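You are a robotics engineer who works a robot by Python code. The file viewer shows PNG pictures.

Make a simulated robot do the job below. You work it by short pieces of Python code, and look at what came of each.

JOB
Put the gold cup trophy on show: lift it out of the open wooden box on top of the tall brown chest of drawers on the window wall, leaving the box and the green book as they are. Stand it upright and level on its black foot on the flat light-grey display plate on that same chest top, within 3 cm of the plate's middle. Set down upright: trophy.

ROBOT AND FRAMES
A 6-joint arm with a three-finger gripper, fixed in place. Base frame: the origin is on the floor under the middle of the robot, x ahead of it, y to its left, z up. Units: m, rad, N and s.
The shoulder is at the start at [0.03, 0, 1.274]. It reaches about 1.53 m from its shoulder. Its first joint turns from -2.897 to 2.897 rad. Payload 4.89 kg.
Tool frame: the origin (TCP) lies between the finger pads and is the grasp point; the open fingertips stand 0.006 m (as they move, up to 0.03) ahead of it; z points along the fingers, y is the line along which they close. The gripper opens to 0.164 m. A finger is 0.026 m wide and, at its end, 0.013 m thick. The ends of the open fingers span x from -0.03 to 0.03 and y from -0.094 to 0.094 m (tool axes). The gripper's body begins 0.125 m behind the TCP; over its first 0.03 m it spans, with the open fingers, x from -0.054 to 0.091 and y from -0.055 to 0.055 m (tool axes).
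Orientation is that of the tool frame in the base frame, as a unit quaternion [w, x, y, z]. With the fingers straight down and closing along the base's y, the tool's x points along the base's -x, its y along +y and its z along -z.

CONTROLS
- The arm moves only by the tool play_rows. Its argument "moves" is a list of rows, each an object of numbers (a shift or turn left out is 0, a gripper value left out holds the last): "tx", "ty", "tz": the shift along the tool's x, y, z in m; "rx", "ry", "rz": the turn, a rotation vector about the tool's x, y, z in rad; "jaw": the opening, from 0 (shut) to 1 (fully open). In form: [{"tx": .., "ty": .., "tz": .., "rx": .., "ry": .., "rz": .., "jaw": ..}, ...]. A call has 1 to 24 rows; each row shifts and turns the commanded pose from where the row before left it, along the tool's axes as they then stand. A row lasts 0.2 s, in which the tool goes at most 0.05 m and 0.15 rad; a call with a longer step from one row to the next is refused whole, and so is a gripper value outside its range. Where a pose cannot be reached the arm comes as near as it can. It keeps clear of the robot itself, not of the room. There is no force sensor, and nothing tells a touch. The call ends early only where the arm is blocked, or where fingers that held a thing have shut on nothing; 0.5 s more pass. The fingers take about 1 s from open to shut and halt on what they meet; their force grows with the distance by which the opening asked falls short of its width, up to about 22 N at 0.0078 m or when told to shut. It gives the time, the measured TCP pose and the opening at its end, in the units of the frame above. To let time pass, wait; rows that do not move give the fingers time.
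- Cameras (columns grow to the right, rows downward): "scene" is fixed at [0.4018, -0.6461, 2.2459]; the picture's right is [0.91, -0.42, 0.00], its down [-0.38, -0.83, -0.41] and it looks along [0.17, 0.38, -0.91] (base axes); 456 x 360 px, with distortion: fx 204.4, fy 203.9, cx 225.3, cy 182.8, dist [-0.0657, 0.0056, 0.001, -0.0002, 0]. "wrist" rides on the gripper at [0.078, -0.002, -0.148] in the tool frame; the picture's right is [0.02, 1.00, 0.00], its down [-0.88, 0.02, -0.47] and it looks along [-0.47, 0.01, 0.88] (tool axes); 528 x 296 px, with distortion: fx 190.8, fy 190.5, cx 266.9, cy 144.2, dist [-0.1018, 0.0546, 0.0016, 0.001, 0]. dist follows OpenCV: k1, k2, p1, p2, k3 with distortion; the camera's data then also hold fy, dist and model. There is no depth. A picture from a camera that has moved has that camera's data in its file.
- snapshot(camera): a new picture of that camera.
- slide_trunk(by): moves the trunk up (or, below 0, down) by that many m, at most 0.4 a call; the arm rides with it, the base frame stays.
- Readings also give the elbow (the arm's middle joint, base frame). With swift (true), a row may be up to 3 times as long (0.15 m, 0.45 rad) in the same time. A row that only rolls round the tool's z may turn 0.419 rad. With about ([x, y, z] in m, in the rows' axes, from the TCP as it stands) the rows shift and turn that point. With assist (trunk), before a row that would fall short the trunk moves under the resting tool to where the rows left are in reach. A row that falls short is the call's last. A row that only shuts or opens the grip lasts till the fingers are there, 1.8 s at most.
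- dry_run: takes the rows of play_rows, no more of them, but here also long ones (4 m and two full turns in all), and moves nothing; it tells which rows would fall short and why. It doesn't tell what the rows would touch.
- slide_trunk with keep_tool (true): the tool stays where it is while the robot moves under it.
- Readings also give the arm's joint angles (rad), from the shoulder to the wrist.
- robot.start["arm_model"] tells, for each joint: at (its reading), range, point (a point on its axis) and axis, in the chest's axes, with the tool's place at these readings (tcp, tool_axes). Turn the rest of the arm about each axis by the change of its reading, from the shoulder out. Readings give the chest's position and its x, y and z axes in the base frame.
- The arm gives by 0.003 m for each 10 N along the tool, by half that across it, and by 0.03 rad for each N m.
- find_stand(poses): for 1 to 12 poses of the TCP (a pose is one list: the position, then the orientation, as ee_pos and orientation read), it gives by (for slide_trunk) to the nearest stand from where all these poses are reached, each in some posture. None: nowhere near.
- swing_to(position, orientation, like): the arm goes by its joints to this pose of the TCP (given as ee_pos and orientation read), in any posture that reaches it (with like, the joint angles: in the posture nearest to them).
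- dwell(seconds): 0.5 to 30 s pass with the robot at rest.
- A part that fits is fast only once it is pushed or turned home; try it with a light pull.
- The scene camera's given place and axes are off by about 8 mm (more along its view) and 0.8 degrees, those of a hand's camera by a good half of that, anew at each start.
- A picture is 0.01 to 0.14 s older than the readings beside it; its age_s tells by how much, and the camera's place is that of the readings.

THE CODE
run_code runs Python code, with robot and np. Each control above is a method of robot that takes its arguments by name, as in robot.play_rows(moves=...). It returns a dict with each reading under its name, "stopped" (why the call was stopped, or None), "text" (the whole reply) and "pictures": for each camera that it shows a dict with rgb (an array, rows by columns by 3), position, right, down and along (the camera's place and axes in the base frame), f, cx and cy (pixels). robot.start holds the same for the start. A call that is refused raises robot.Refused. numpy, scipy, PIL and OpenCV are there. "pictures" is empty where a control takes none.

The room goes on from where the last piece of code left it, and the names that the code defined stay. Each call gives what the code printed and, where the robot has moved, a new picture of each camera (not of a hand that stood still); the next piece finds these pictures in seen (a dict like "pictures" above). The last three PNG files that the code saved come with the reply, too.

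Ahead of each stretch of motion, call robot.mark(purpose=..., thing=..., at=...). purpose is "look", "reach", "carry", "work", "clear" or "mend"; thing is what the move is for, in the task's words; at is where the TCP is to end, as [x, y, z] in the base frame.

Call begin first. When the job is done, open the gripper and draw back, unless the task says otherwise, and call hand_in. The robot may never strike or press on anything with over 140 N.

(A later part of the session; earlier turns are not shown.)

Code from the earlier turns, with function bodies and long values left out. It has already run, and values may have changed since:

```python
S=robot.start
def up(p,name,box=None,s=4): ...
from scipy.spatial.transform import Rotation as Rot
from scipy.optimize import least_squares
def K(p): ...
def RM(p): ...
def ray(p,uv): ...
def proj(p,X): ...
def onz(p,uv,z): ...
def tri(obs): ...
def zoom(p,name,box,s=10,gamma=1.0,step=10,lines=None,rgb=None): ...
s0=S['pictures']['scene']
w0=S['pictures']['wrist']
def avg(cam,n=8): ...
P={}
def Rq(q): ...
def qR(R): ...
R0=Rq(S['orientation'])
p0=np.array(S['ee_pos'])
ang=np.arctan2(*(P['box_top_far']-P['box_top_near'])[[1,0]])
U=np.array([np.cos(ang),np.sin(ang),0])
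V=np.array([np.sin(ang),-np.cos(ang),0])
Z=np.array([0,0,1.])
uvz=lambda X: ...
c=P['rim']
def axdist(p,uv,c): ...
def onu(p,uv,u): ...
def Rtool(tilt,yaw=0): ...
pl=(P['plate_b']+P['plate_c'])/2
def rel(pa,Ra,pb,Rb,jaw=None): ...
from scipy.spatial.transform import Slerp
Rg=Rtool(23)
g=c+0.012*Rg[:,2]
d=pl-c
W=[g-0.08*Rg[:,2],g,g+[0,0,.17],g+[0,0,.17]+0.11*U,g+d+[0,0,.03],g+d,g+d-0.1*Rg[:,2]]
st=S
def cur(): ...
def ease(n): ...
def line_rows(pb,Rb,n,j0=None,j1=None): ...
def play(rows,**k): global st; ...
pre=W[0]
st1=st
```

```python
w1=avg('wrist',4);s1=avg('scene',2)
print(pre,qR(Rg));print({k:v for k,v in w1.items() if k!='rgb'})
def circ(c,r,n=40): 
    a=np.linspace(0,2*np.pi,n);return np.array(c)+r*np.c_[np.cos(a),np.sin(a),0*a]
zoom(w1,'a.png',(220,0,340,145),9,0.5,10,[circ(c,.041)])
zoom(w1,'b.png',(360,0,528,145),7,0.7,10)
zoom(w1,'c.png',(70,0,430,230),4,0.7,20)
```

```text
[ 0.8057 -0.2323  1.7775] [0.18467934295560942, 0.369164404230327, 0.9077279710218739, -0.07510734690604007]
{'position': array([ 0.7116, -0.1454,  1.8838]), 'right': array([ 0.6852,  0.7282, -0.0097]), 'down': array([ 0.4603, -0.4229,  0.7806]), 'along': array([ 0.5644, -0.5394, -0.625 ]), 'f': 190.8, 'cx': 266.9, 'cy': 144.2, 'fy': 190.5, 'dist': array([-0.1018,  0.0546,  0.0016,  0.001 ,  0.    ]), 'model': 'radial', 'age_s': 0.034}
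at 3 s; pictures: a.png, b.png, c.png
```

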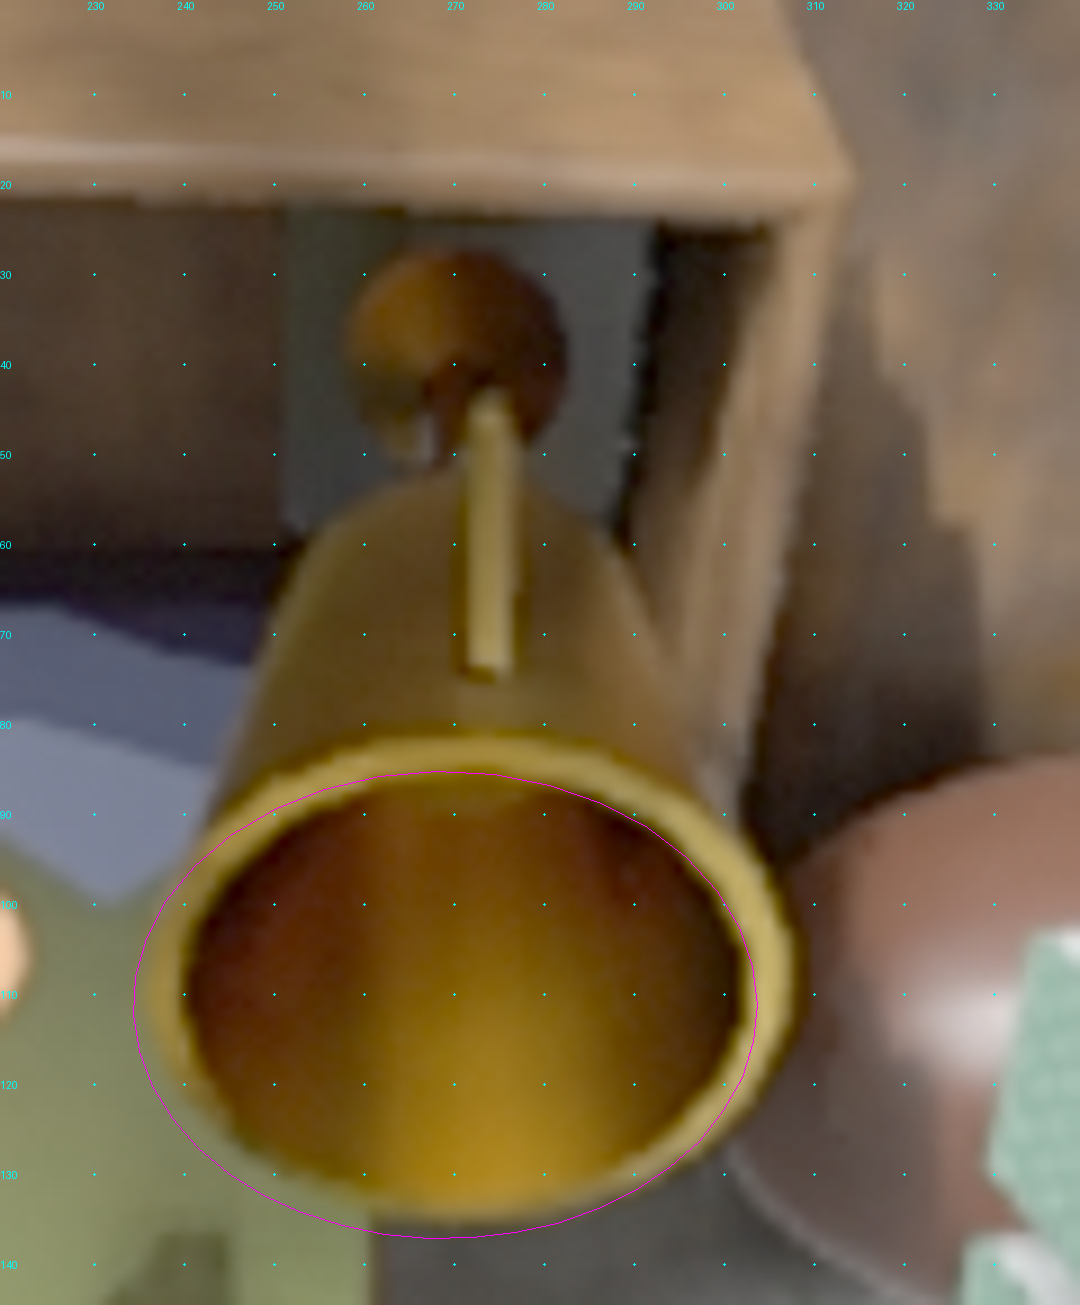

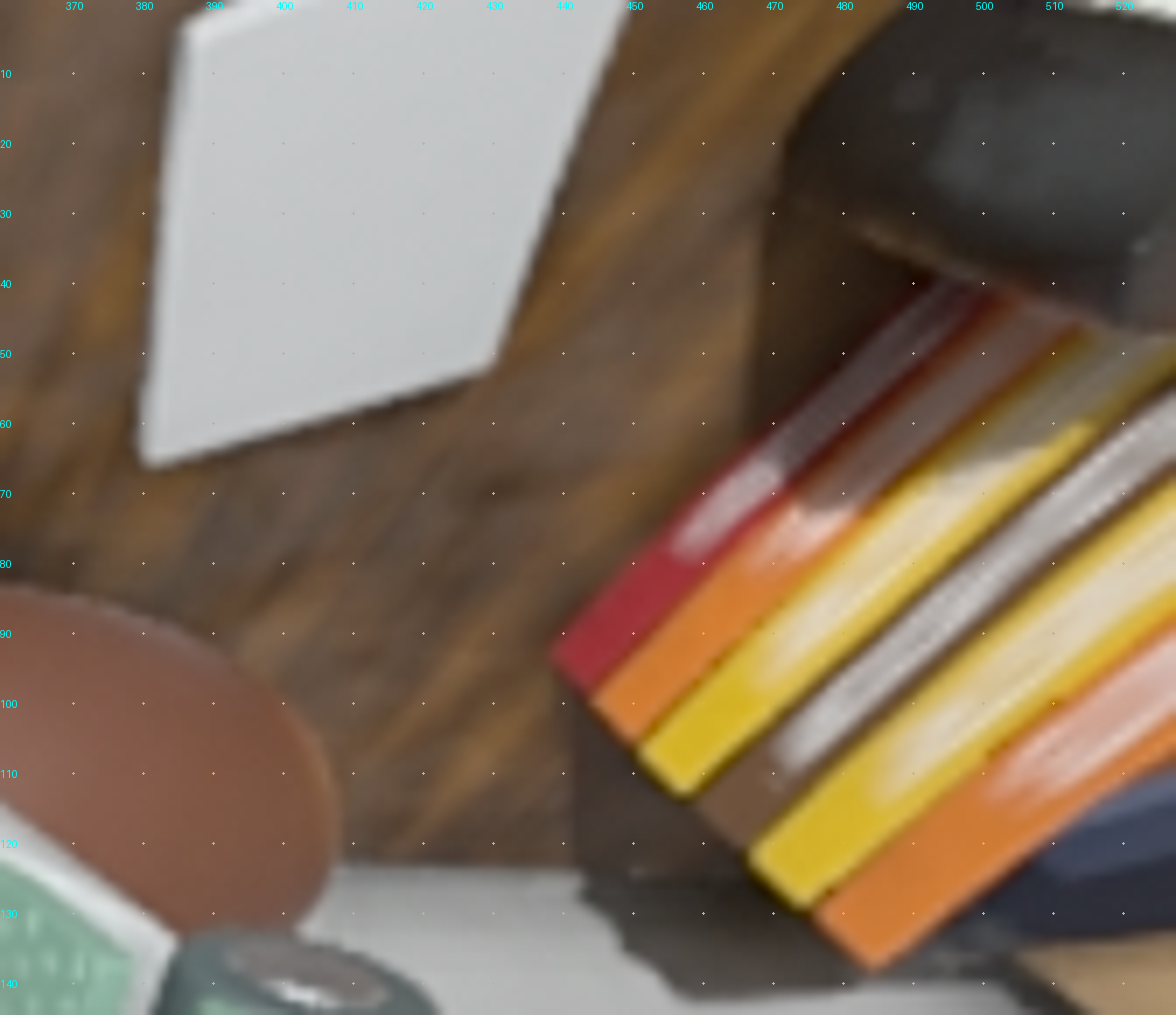

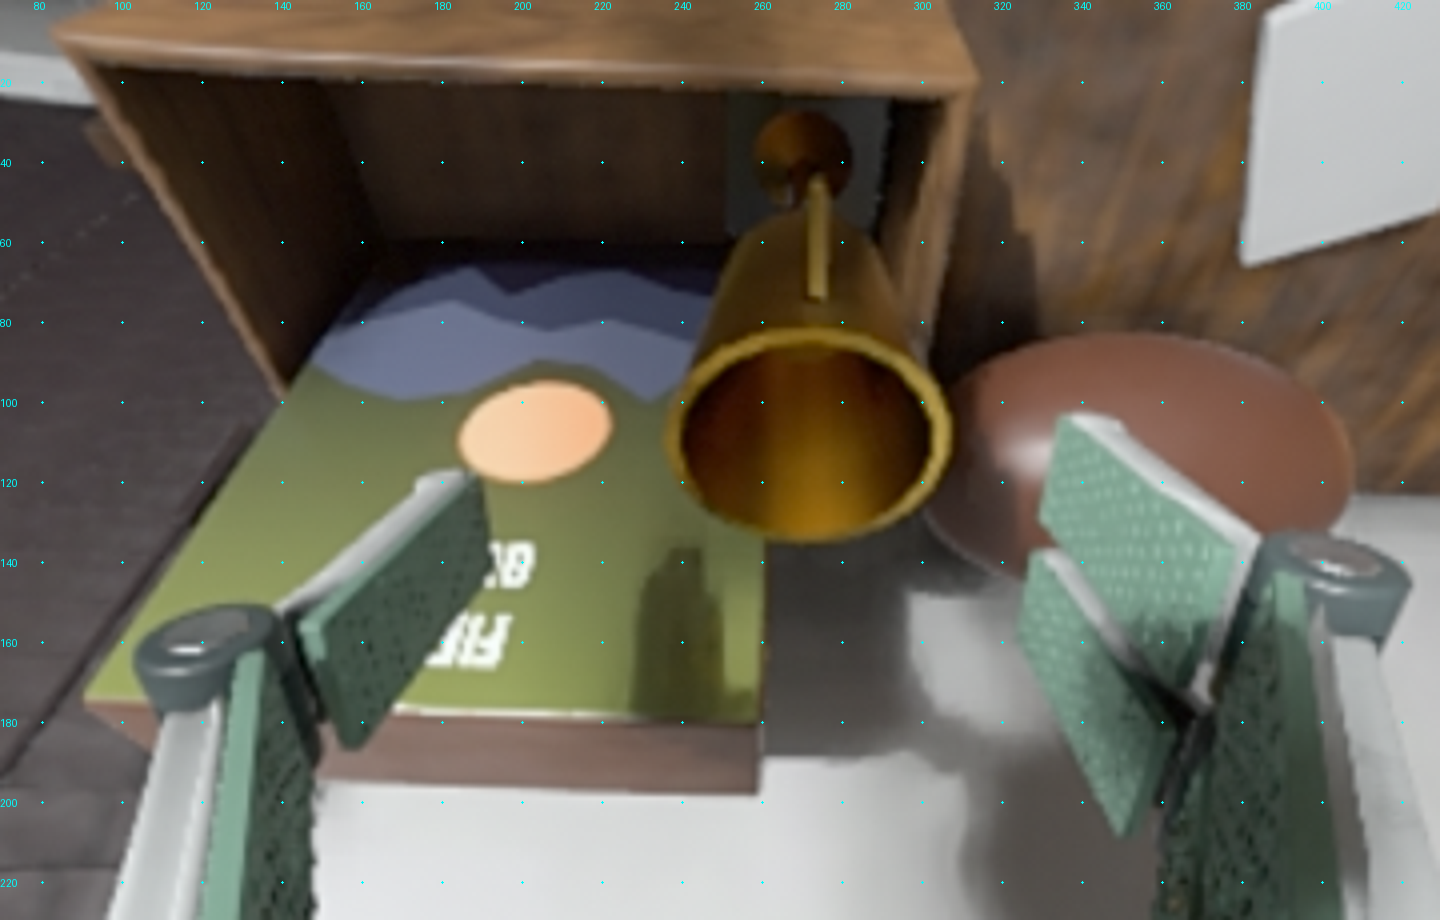

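```python
def corr(p,e):
    q=dict(p);M=RM(p);q['position']=np.array(p['position'])+M.T@e[:3]
    M2=Rot.from_rotvec(e[3:]).as_matrix()@M;q['right'],q['down'],q['along']=M2;return q
cams={'s':s0,'w0':w0,'w1':w1}
tools={'w0':(p0,R0),'w1':(np.array(st1['ee_pos']),Rq(st1['orientation']))}
O={
'plate_a':{'s':(268.7,96.5),'w0':(315.3,194.3)},
'plate_b':{'s':(292.7,95.6),'w0':(296.2,219.5),'w1':(430,52.3)},
'plate_c':{'s':(271.7,110.2),'w0':(287.8,186),'w1':(387,5.8)},
'plate_d':{'w0':(271.2,211.8),'w1':(380.5,66.5)},
'box_top_near':{'s':(245.5,171.3),'w0':(133,86.7),'w1':(82,7.5)},
'box_top_far':{'w0':(252.5,183),'w1':(314,19)},
'book_top_far':{'s':(310.5,100),'w0':(162,268.5),'w1':(260,180.3)},
'book_top_far_back':{'s':(328,105),'w0':(144,282),'w1':(259.3,198)},
'book_top_near':{'s':(298.3,152.3),'w1':(90,174)},
'sun':{'s':(292,147),'w0':(151,182.7),'w1':(203.2,107.2)},
'stack3':{'s':(330,64),'w0':(298,285),'w1':(484,138)},
'stackb':{'s':(315,90),'w0':(292,243),'w1':(438,93)},
}
rimO={'w0':[(177,221),(223,228),(198,209.8),(205,241)],'s':[(277,106),(300,108),(287,98.3),(290,115)],'w1':[(235.5,108),(308,108),(272,81.3),(271,135.2),(297,89.5),(246,89),(297,127.5)]}
names=list(O)
def BA():
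    names=list(O)
    x0=np.r_[np.zeros(12),c,0.041,0.006,0.015,np.concatenate([tri([(cams[k],uv) for k,uv in O[n].items()])[0] for n in names])]
    def res(x):
        C={k:corr(p,x[:6] if k=='s' else x[6:12]) for k,p in cams.items()}
        X=dict(zip(names,x[18:].reshape(-1,3)));r=[x[:3]/[.006,.006,.01],x[3:6]/.01,x[6:9]/.004,x[9:12]/.006]
        for n in names:
            for k,uv in O[n].items(): r.append((proj(C[k],X[n])[0]-uv)/.6)
        for k,l in rimO.items():
            r.append([(np.linalg.norm(onz(C[k],uv,x[14])-x[12:15])-x[15])/{'s':.002,'w0':.0015}.get(k,.0007) for uv in l])
        for k,gap,zt,obs in[('w0',.082,x[16],[((166,122),.012,-1),((172.5,147),-.012,-1),((359,110),.028,1)]),('w1',.0652,x[17],[((189.5,118),.012,-1),((193,143),-.012,-1),((334,103.5),.028,1),((323.5,159),-.028,1)])]:
            pp,RR=tools[k]
            for uv,xx,sg in obs: r.append((proj(C[k],pp+RR@[xx,sg*gap,zt])[0]-uv)/[1.,2.])
        zs=np.array([X['plate_'+q][2] for q in'abcd']);r.append((zs-zs.mean())/.0005)
        r.append((X['plate_a']+X['plate_d']-X['plate_b']-X['plate_c'])/.0005)
        r.append([(X['box_top_near'][2]-X['box_top_far'][2])/.0005,(X['book_top_near'][2]-X['book_top_far'][2])/.0005])
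        return np.concatenate(r)
    s=least_squares(res,x0,loss='soft_l1');x=s.x
    print('cost',s.cost,len(s.fun),'es',x[:6],'ew',x[6:12],'\nrim',x[12:16],uvz(x[12:15]),'tips',x[16:18])
    X=dict(zip(names,x[18:].reshape(-1,3)))
    for n in names:print(n,X[n],uvz(X[n]))
    print(np.round(s.fun,1)); print('sd',np.sqrt(np.diag(np.linalg.inv(s.jac.T@s.jac)))[:21])
    return x,X
xb,XB=BA()
print(uvz(cur()[0]))
```

```text
cost 12.318576188457309 114 es [-0.0052  0.0001  0.0051 -0.0066 -0.0083 -0.0023] ew [ 0.0058  0.0013  0.0008  0.0028 -0.0042  0.0067] 
rim [ 0.8307 -0.2435  1.7141  0.0421] [0.4054 0.7648 1.7141] tips [0.0043 0.0142]
plate_a [0.9709 0.0369 1.4762] [0.7041 0.6695 1.4762]
plate_b [ 1.0889 -0.0113  1.4763] [0.7519 0.7877 1.4763]
plate_c [ 0.9357 -0.0543  1.4762] [0.6142 0.708  1.4762]
plate_d [ 1.0536 -0.1024  1.4762] [0.662  0.826  1.4762]
box_top_near [ 0.6101 -0.3667  1.6061] [0.1632 0.6928 1.6061]
box_top_far [ 0.8183 -0.1572  1.6061] [0.4585 0.6957 1.6061]
book_top_far [ 0.865  -0.2936  1.7727] [0.3935 0.8244 1.7727]
book_top_far_back [ 0.9052 -0.3343  1.7728] [0.3924 0.8816 1.7728]
book_top_near [ 0.7123 -0.4466  1.7728] [0.1773 0.8218 1.7728]
sun [ 0.7939 -0.3621  1.6428] [0.2948 0.8213 1.6428]
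stack3 [ 1.2765 -0.001   1.608 ] [0.8902 0.9149 1.608 ]
stackb [ 1.2423 -0.0105  1.4662] [0.8595 0.897  1.4662]
[-0.9  0.   0.5 -0.7 -0.8 -0.2  1.4  0.3  0.2  0.5 -0.7  1.1  0.4 -0.2
 -0.4  0.9 -0.   0.8  0.2 -0.4  0.  -0.4  0.7 -0.1  0.5  0.1 -0.4 -0.7
 -0.1  0.2  0.2  0.7  0.6  0.2 -0.  -0.   0.  -0.2 -0.7  0.4  0.1 -0.3
 -0.1  0.1  0.2  1.3 -0.4 -0.3 -0.   0.1  0.2 -0.4 -0.   0.6 -0.6  0.5
  0.2  0.  -0.  -0.6 -0.3 -0.8  0.3  0.3  0.1  0.1  0.2  0.9 -0.2 -0.5
  0.  -0.2 -0.1 -0.3  0.1  0.1 -0.5 -0.7  0.   0.6 -1.2 -0.1 -1.6 -0.4
  0.4  1.  -0.1 -0.7 -0.5  0.7  0.4  0.1  0.3 -0.8 -0.2 -0.6  0.1  0.
  0.1  0.4 -0.8  0.5  0.8  0.5 -0.3 -0.   0.1 -0.  -0.  -0.2  0.1 -0.1
  0.1  0.2]
sd [0.0047 0.0043 0.0056 0.0053 0.0068 0.0062 0.001  0.0017 0.0024 0.0031
 0.0042 0.0034 0.0018 0.0016 0.0038 0.0005 0.003  0.0031 0.0056 0.0032
 0.0074]
[0.394  0.7394 1.777 ]
at 3 s; pictures: none, as the robot has not moved
```

```python
c=xb[12:15].copy();g=c+0.014*Rg[:,2]
robot.mark(purpose='reach',thing='gold cup trophy',at=[float(x) for x in g])
play(line_rows(g,Rg,7,0.78,0.68))
st2=st;print(g)
w2=avg('wrist',3);s2=avg('scene',2)
zoom(corr(w2,xb[6:12]),'a.png',(130,0,420,240),5,0.6,20,[circ(c,.042)])
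zoom(corr(s2,xb[:6]),'b.png',(245,50,335,165),10,0.6,10,[circ(c,.042)])
```

```text
time_s: 4.5
ee_pos: [0.8396, -0.247, 1.7004]
orientation: [0.187, 0.37, 0.907, -0.073]
finger_gap: 0.1112
joint angles: [0.225, 0.183, 0.0, 1.354, -0.215, 1.225, 0.588]
elbow: [0.133, -0.028, 1.8544]
joints allow a turn about the tool's z of: [2.269, -3.491]
trunk travel left (down, up): [-0.321, 0.069]
chest position: [-0.0006, 0.0003, 1.274]
chest axes: [[1.0, 0.0, 0.0], [0.0, 1.0, 0.0], [0.0, 0.0, 1.0]] None
[ 0.8346 -0.2473  1.7012]
at 4 s; pictures: scene, wrist, a.png, b.png
```

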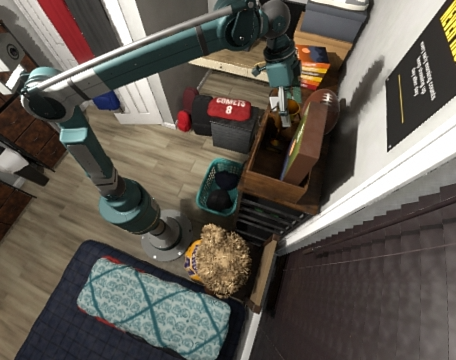

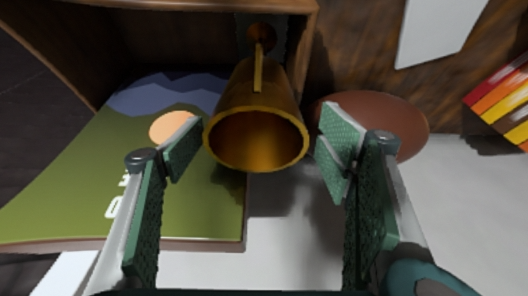

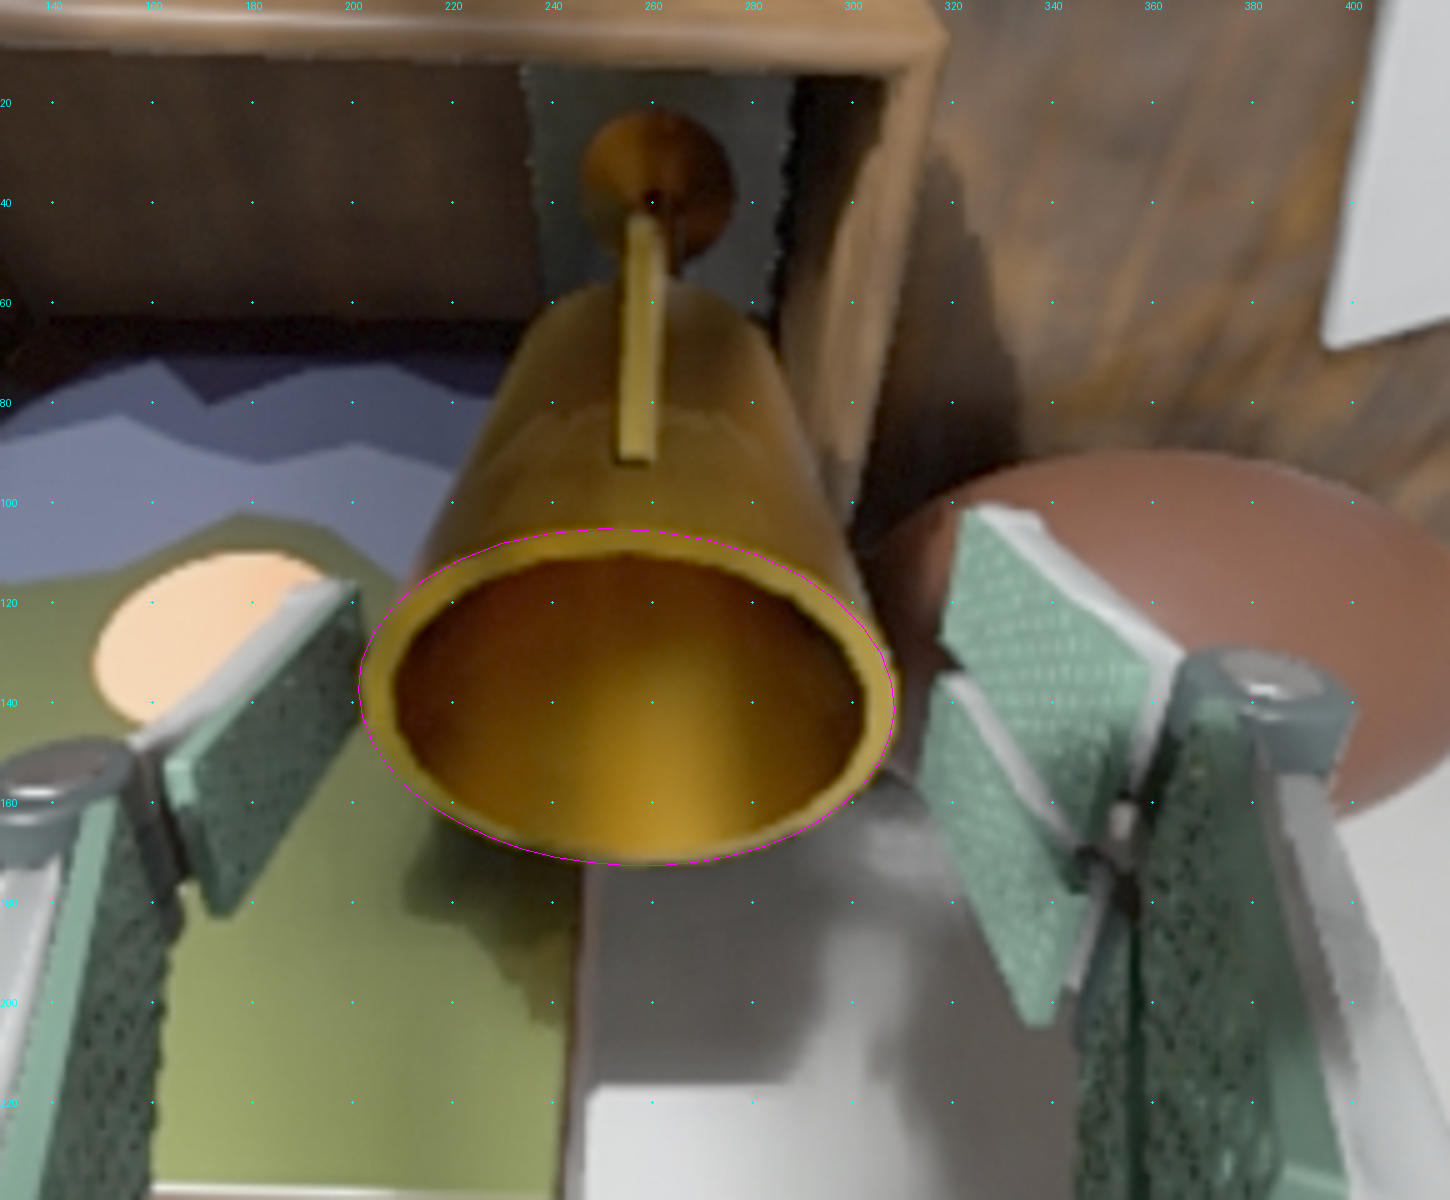

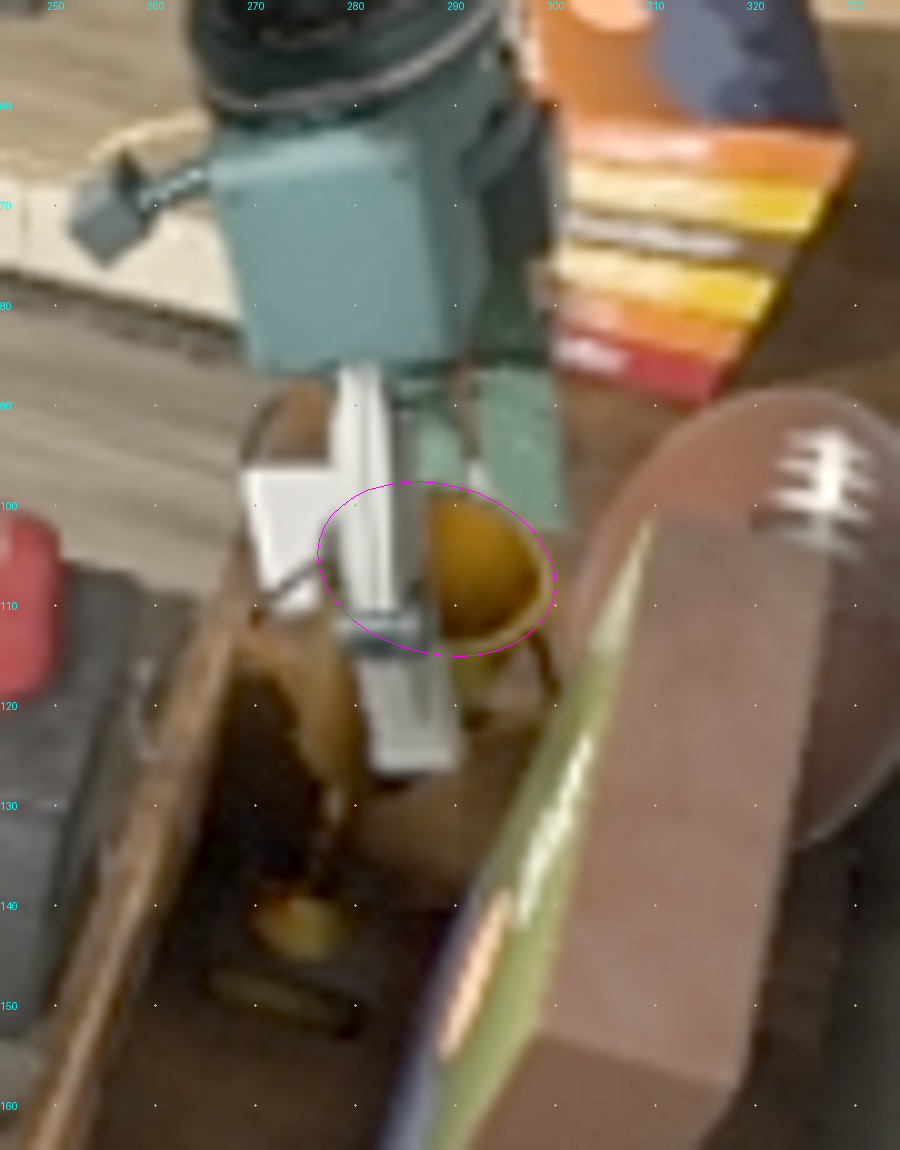

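```python
robot.mark(purpose='reach',thing='gold cup trophy',at=[float(x) for x in g])
pa,Ra=cur()
rows=line_rows(pa+0.85*(g-pa)*[1,1,0],Ra,3,0.68,0.56)+[{'jaw':0.52},{'jaw':0.48},{'jaw':0.40}]
play(rows);st3=st
w3=avg('wrist',3);s3=avg('scene',2)
zoom(corr(w3,xb[6:12]),'a.png',(130,0,420,240),5,0.6,20,[circ(c,.042)])
zoom(corr(s3,xb[:6]),'b.png',(245,50,335,165),10,0.6,10,[circ(c,.042)])
```

```text
time_s: 6.4
ee_pos: [0.8338, -0.2484, 1.7004]
orientation: [0.187, 0.37, 0.907, -0.073]
finger_gap: 0.0819
joint angles: [0.227, 0.175, 0.0, 1.358, -0.215, 1.223, 0.585]
elbow: [0.1313, -0.0243, 1.8572]
joints allow a turn about the tool's z of: [2.269, -3.491]
trunk travel left (down, up): [-0.321, 0.069]
chest position: [-0.0006, 0.0003, 1.274]
chest axes: [[1.0, 0.0, 0.0], [0.0, 1.0, 0.0], [0.0, 0.0, 1.0]] None
at 6 s; pictures: scene, wrist, a.png, b.png
```

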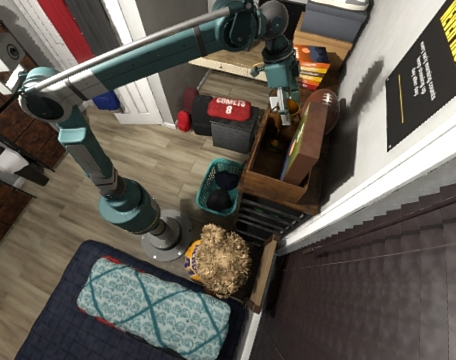

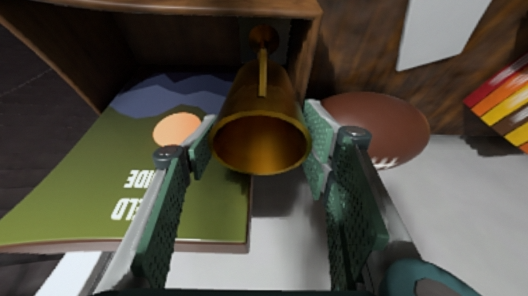

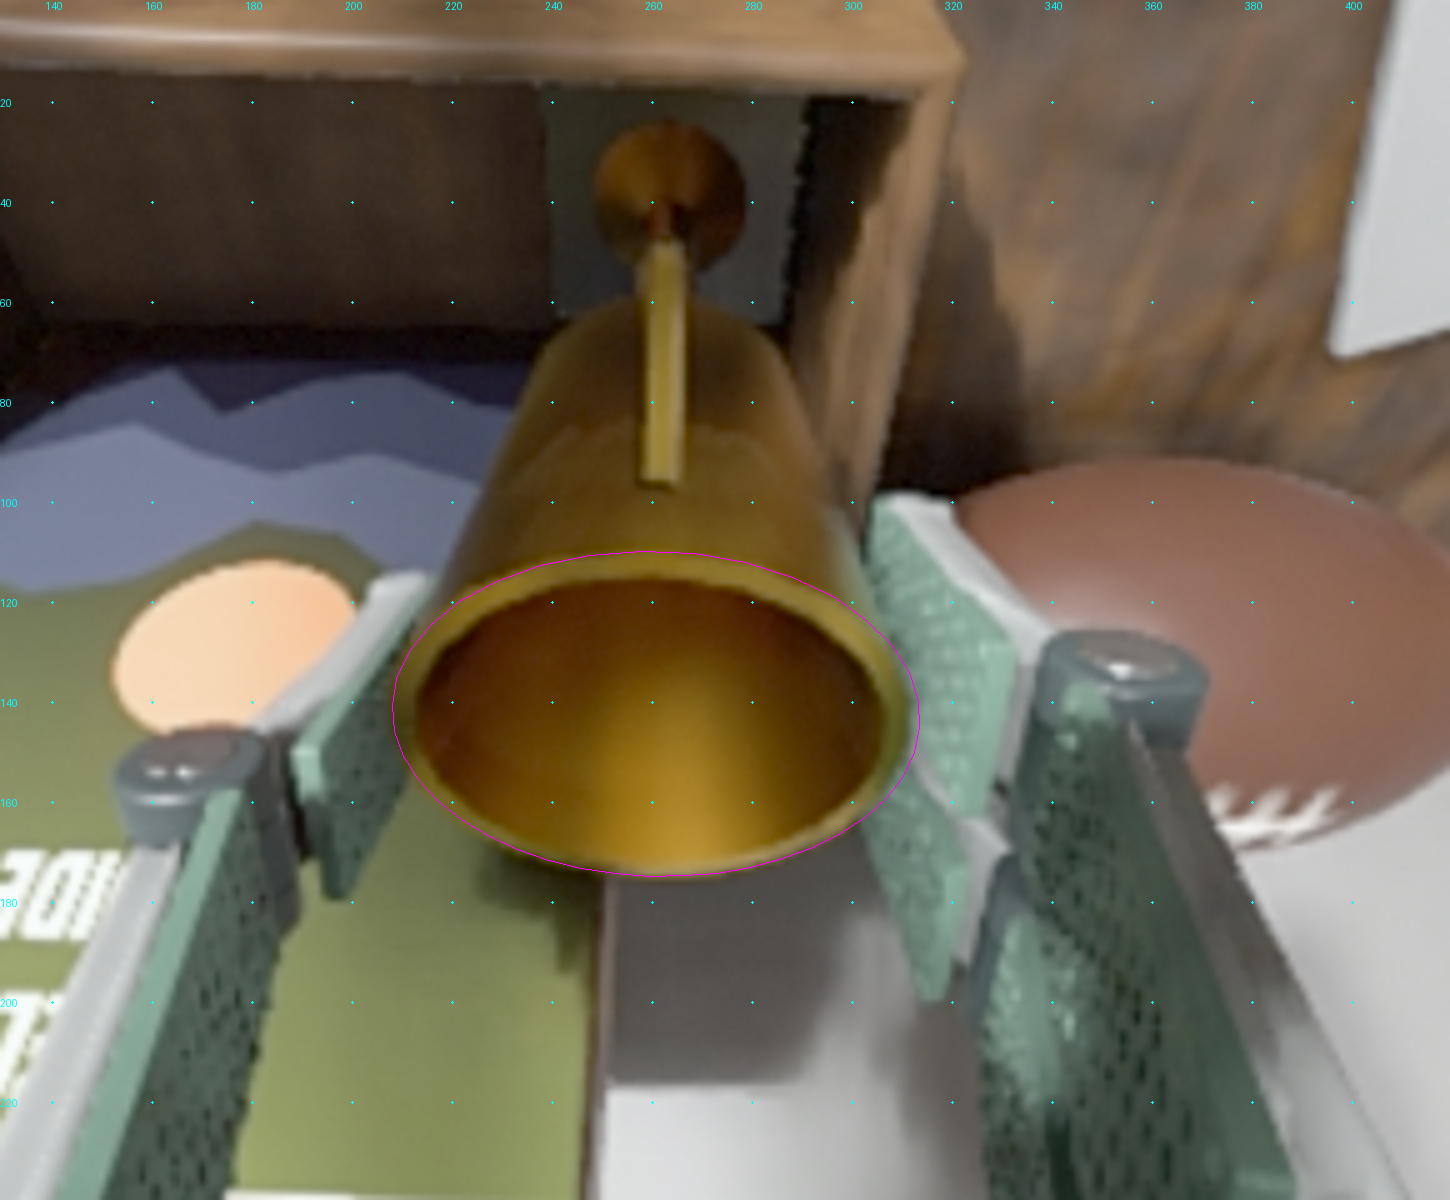

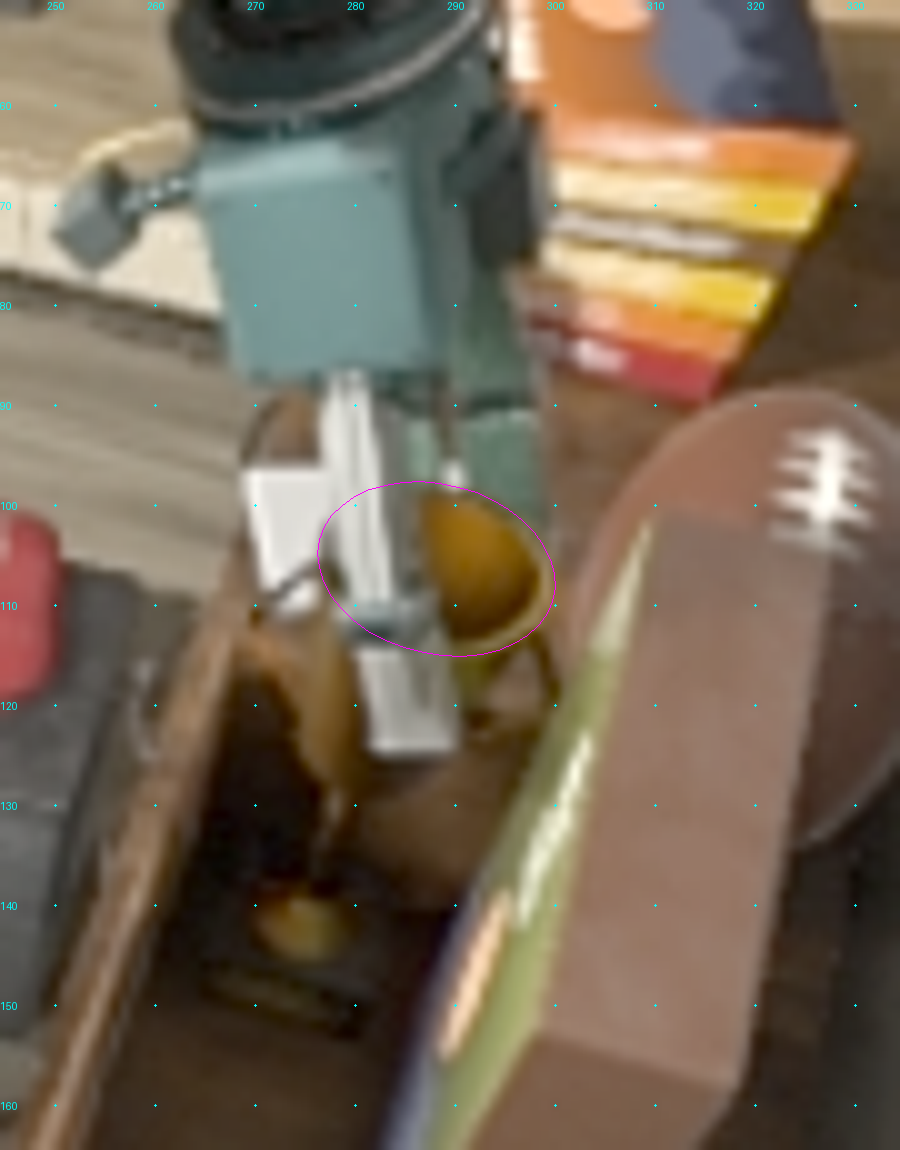

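```python
from scipy.interpolate import PchipInterpolator
def path_rows(pts,n,jaw=None):
    pa,Ra=cur();pts=np.array([pa]+list(pts));L=np.r_[0,np.cumsum(np.linalg.norm(np.diff(pts,axis=0),axis=1))]
    ps=PchipInterpolator(L,pts)(ease(n)*L[-1])
    return [rel(ps[i],Ra,ps[i+1],Ra,jaw) for i in range(n)]
pg,Rgm=cur()
top=pg+0.17*Z-0.002*U-0.008*V
rows=path_rows([pg+0.008*Z,pg+0.04*Z-0.002*U-0.005*V,top],11)
print(robot.dry_run(moves=rows)['text'])
robot.mark(purpose='carry',thing='gold cup trophy',at=[float(x) for x in top])
play(rows);st4=st;print(top)
w4=avg('wrist',3);s4=avg('scene',2)
c4=c+cur()[0]-pg
zoom(corr(w4,xb[6:12]),'a.png',(130,0,420,240),5,0.6,20,[circ(c4,.042)])
zoom(corr(s4,xb[:6]),'b.png',(255,40,345,165),10,0.6,10,[circ(c4,.042)])
```

```text
every row is in reach
time_s: 9.1
ee_pos: [0.8277, -0.2421, 1.8723]
orientation: [0.188, 0.371, 0.907, -0.075]
finger_gap: 0.0819
joint angles: [0.222, 0.298, 0.0, 0.979, -0.218, 1.225, 0.592]
elbow: [0.1994, -0.0424, 1.8399]
joints allow a turn about the tool's z of: [2.269, -3.491]
trunk travel left (down, up): [-0.321, 0.069]
chest position: [-0.0005, 0.0002, 1.274]
chest axes: [[1.0, 0.0, -0.0001], [0.0, 1.0, 0.0001], [0.0001, -0.0001, 1.0]] None
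[ 0.8267 -0.2442  1.8704]
at 9 s; pictures: scene, wrist, a.png, b.png
```

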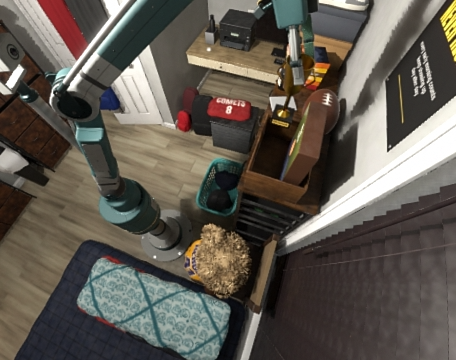

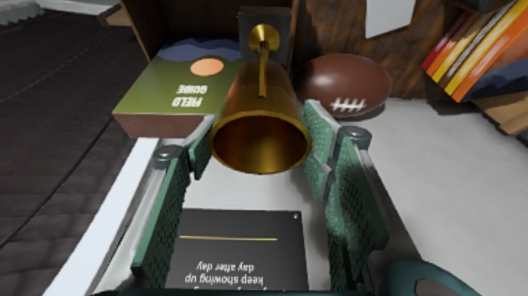

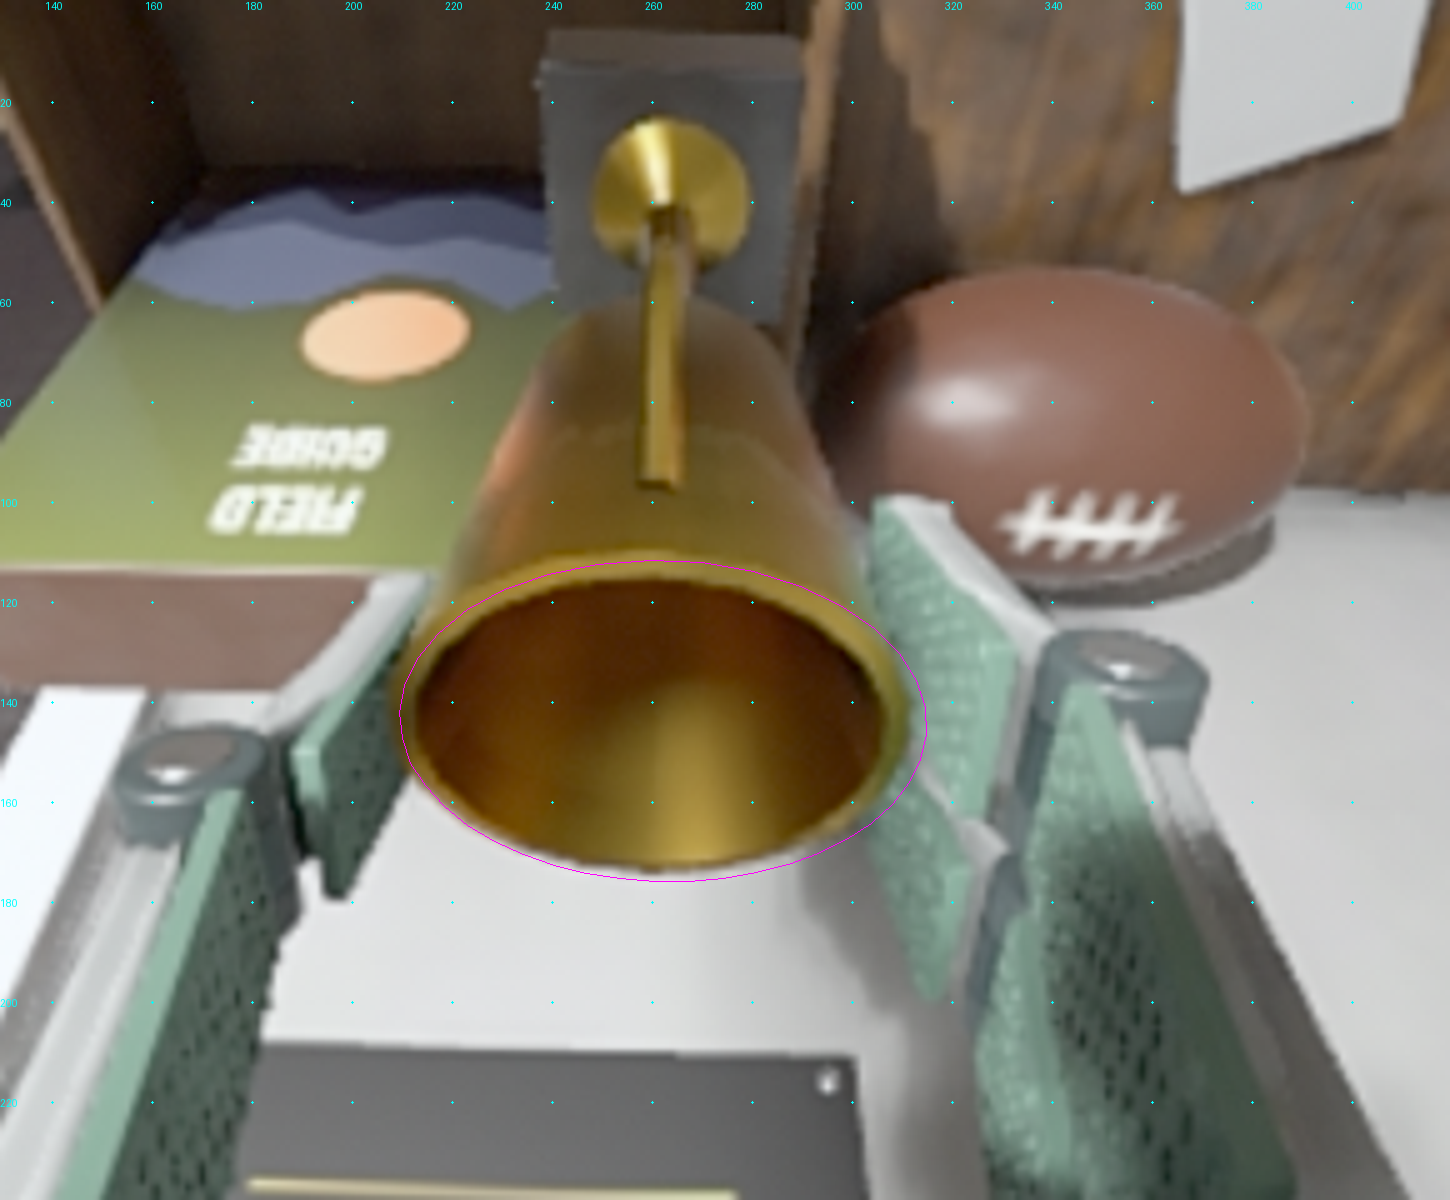

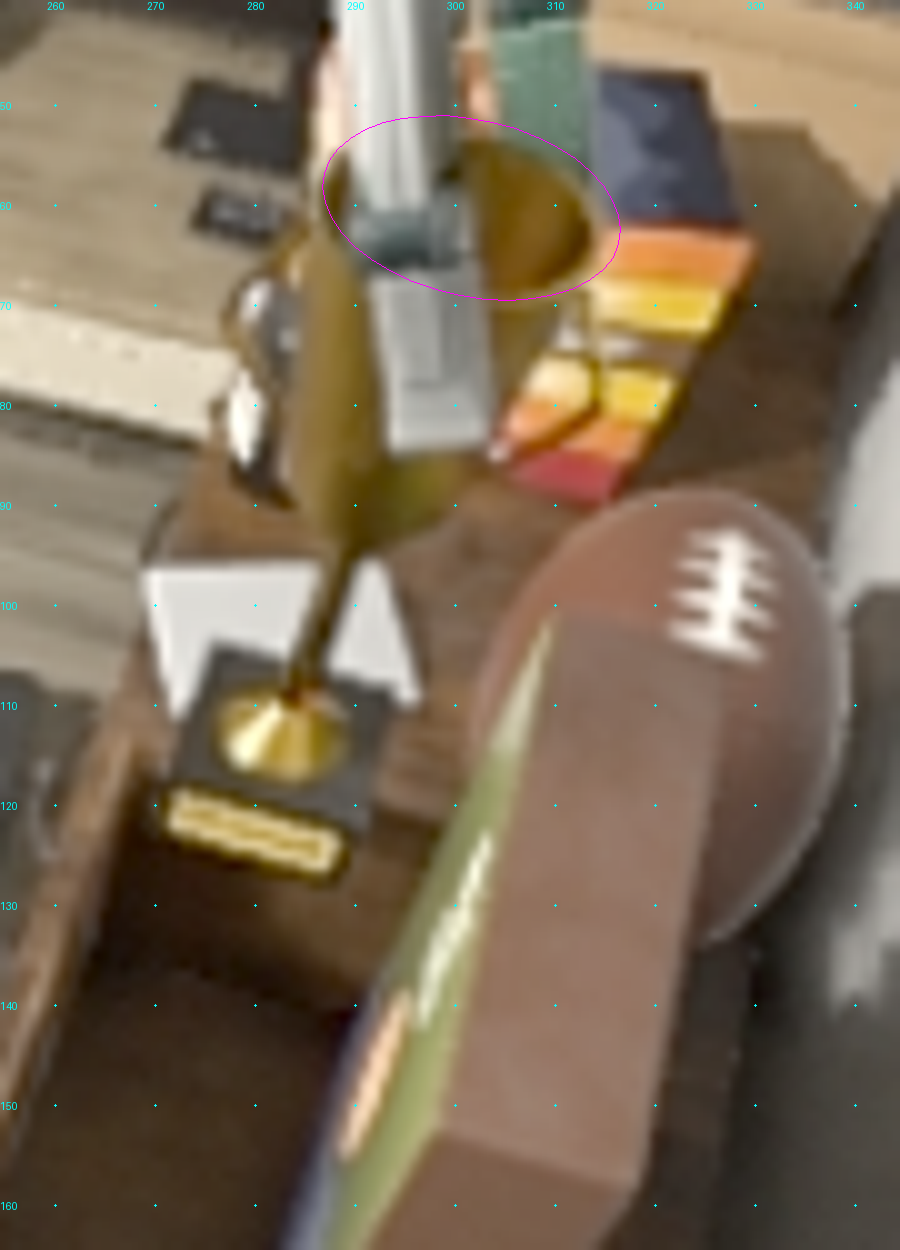

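```python
cams.update(w2=w2,w3=w3,w4=w4)
O['plate_d'].update(s=(296.5,109.2),w2=(395,69.5),w3=(396.3,71.2),w4=(365.6,38.5))
O['plate_b'].update(w4=(409.5,23.5))
O['box_top_far'].update(w2=(319,8),w3=(322.5,12.5))
O['sun'].update(w4=(206.7,66.4))
O['foot_tl']={'s':(270.3,117),'w4':(237.5,11.5)}
O['foot_tr']={'s':(275.5,103.5),'w4':(290.5,13.5)}
O['foot_bl']={'s':(269.3,123),'w4':(239.5,5.5)}
rimO['w2']=[(201.5,137),(309.5,140),(255,105.3),(258,172.5)]
xb,XB=BA()
pl=np.mean([XB['plate_'+k] for k in'abcd'],0);print('plate',pl,uvz(pl))
sc=corr(s4,xb[:6]);wc=corr(w4,xb[6:12])
# box floor: the inner far corner and the foot of the book
print('floor corner',[axdist(sc,(263.5,134),0.4495*U+0.7055*V)])
def onv(p,uv,v):
    o,d=ray(p,uv);return uvz(o+d*(v-o@V)/(d@V))
print('book foot',onv(wc,(200,33),.8225),onv(corr(w3,xb[6:12]),(200,64.5),.8225),onv(corr(w1,xb[6:12]),(235,60.5),.8225))
print('ball centre',uvz(tri([(sc,(320.5,111)),(wc,(341,84.5)),(corr(w0,xb[6:12]),(238,235))])[0]))
```

```text
cost 18.35701865401093 146 es [-0.0045  0.0015  0.004  -0.0079 -0.0065 -0.0018] ew [ 0.0056  0.0011  0.0009  0.004  -0.0053  0.0057] 
rim [ 0.8311 -0.2435  1.7137  0.0422] [0.4057 0.7651 1.7137] tips [0.0044 0.0142]
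plate_a [0.9695 0.0358 1.4798] [0.7022 0.6693 1.4798]
plate_b [ 1.0847 -0.0118  1.4798] [0.7486 0.785  1.4798]
plate_c [ 0.9337 -0.0549  1.4798] [0.6124 0.7069 1.4798]
plate_d [ 1.0487 -0.1024  1.4798] [0.6586 0.8225 1.4798]
box_top_near [ 0.6103 -0.3669  1.6053] [0.1632 0.6932 1.6053]
box_top_far [ 0.8197 -0.1571  1.6053] [0.4596 0.6967 1.6053]
book_top_far [ 0.8651 -0.2938  1.7726] [0.3934 0.8246 1.7726]
book_top_far_back [ 0.9052 -0.3343  1.7729] [0.3923 0.8816 1.7729]
book_top_near [ 0.7123 -0.4466  1.7726] [0.1773 0.8218 1.7726]
sun [ 0.7938 -0.3615  1.643 ] [0.2951 0.8208 1.643 ]
stack3 [ 1.2737 -0.0017  1.6103] [0.8878 0.9133 1.6103]
stackb [ 1.2396 -0.0111  1.4693] [0.8572 0.8956 1.4693]
foot_tl [ 0.769  -0.237   1.6801] [0.367  0.7161 1.6801]
foot_tr [ 0.8205 -0.1855  1.6796] [0.4398 0.717  1.6796]
foot_bl [ 0.7695 -0.2381  1.649 ] [0.3665 0.7172 1.649 ]
[-0.8  0.2  0.4 -0.8 -0.7 -0.2  1.4  0.3  0.2  0.7 -0.9  0.9  0.8 -0.5
 -0.6  1.2 -0.4  0.7  0.3 -0.8  0.1 -1.7 -0.1  0.7  0.8 -0.4  0.3  0.2
 -0.5 -1.4 -0.1 -0.4 -0.3 -0.8 -0.1  0.7  0.3  0.6  0.8  0.8 -0.2  0.7
  1.   0.3 -0.1 -0.   0.1 -0.3 -0.7  0.6  0.9  0.4 -1.2 -0.1  0.4 -0.4
  0.   0.2  0.2  1.3 -0.4 -0.4  0.   0.1  0.3 -0.3 -0.1  0.6 -0.6  0.4
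  0.2  0.1 -0.1 -0.8 -0.1 -0.8  0.2 -0.1 -0.1  0.6  0.1  0.1  0.2  1.
 -0.2 -0.5  0.2 -0.4 -0.2 -0.2  0.  -0.1  0.2 -0.  -0.  -0.1 -0.6  0.1
  0.1  0.2 -0.5  0.   0.   0.1 -0.4 -0.8  0.   0.7 -0.9 -0.4 -1.4 -0.5
  0.7  0.8 -0.2 -0.4 -0.7  0.8  0.4  0.   0.6 -0.2 -0.4  0.1  0.3 -0.8
 -0.2 -0.6  0.   0.   0.1  0.4 -0.8  0.5  0.7  0.5 -0.4 -0.   0.1 -0.
 -0.  -0.3  0.1 -0.1  0.1  0.1]
sd [0.0042 0.0042 0.0056 0.0049 0.0061 0.0062 0.0008 0.0016 0.0021 0.0025
 0.0036 0.0029 0.0014 0.0014 0.0029 0.0004 0.0027 0.0028 0.0044 0.0027
 0.0054]
plate [ 1.0091 -0.0333  1.4798] [0.6804 0.746  1.4798]
floor corner [(np.float64(0.0015), np.float64(1.4799))]
book foot [0.2421 0.8225 1.4773] [0.2864 0.8225 1.4778] [0.3282 0.8225 1.4818]
ball centre [0.6068 0.918  1.5518]
at 9 s; pictures: none, as the robot has not moved
```

```python
B=lambda u,v,z:u*U+v*V+z*Z
hover=B(.6805,.753,1.725)
rows=path_rows([B(.50,.757,1.868),B(.59,.754,1.84),B(.66,.753,1.78),hover],16)
print(robot.dry_run(moves=rows)['text'])
robot.mark(purpose='carry',thing='gold cup trophy',at=[float(x) for x in hover])
play(rows);st5=st;print(hover,uvz(cur()[0]))
w5=avg('wrist',3);s5=avg('scene',3)
PL=[XB['plate_'+k] for k in 'abdca']
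zoom(corr(w5,xb[6:12]),'a.png',(190,0,340,110),9,0.7,10,[PL])
zoom(corr(s5,xb[:6]),'b.png',(255,40,335,125),13,0.6,10,[PL])
```

```text
every row is in reach
time_s: 12.6
ee_pos: [1.0102, -0.0391, 1.7227]
orientation: [0.187, 0.37, 0.907, -0.073]
finger_gap: 0.0819
joint angles: [-0.045, 0.508, 0.0, 1.189, -0.3, 1.293, 0.864]
elbow: [0.3162, 0.0141, 1.7911]
joints allow a turn about the tool's z of: [2.094, -3.84]
trunk travel left (down, up): [-0.321, 0.069]
chest position: [-0.0004, 0.0004, 1.274]
chest axes: [[1.0, 0.0, -0.0001], [0.0, 1.0, -0.0001], [0.0001, 0.0001, 1.0]] None
[ 1.0142 -0.0382  1.725 ] [0.6771 0.7507 1.7227]
at 13 s; pictures: scene, wrist, a.png, b.png
```

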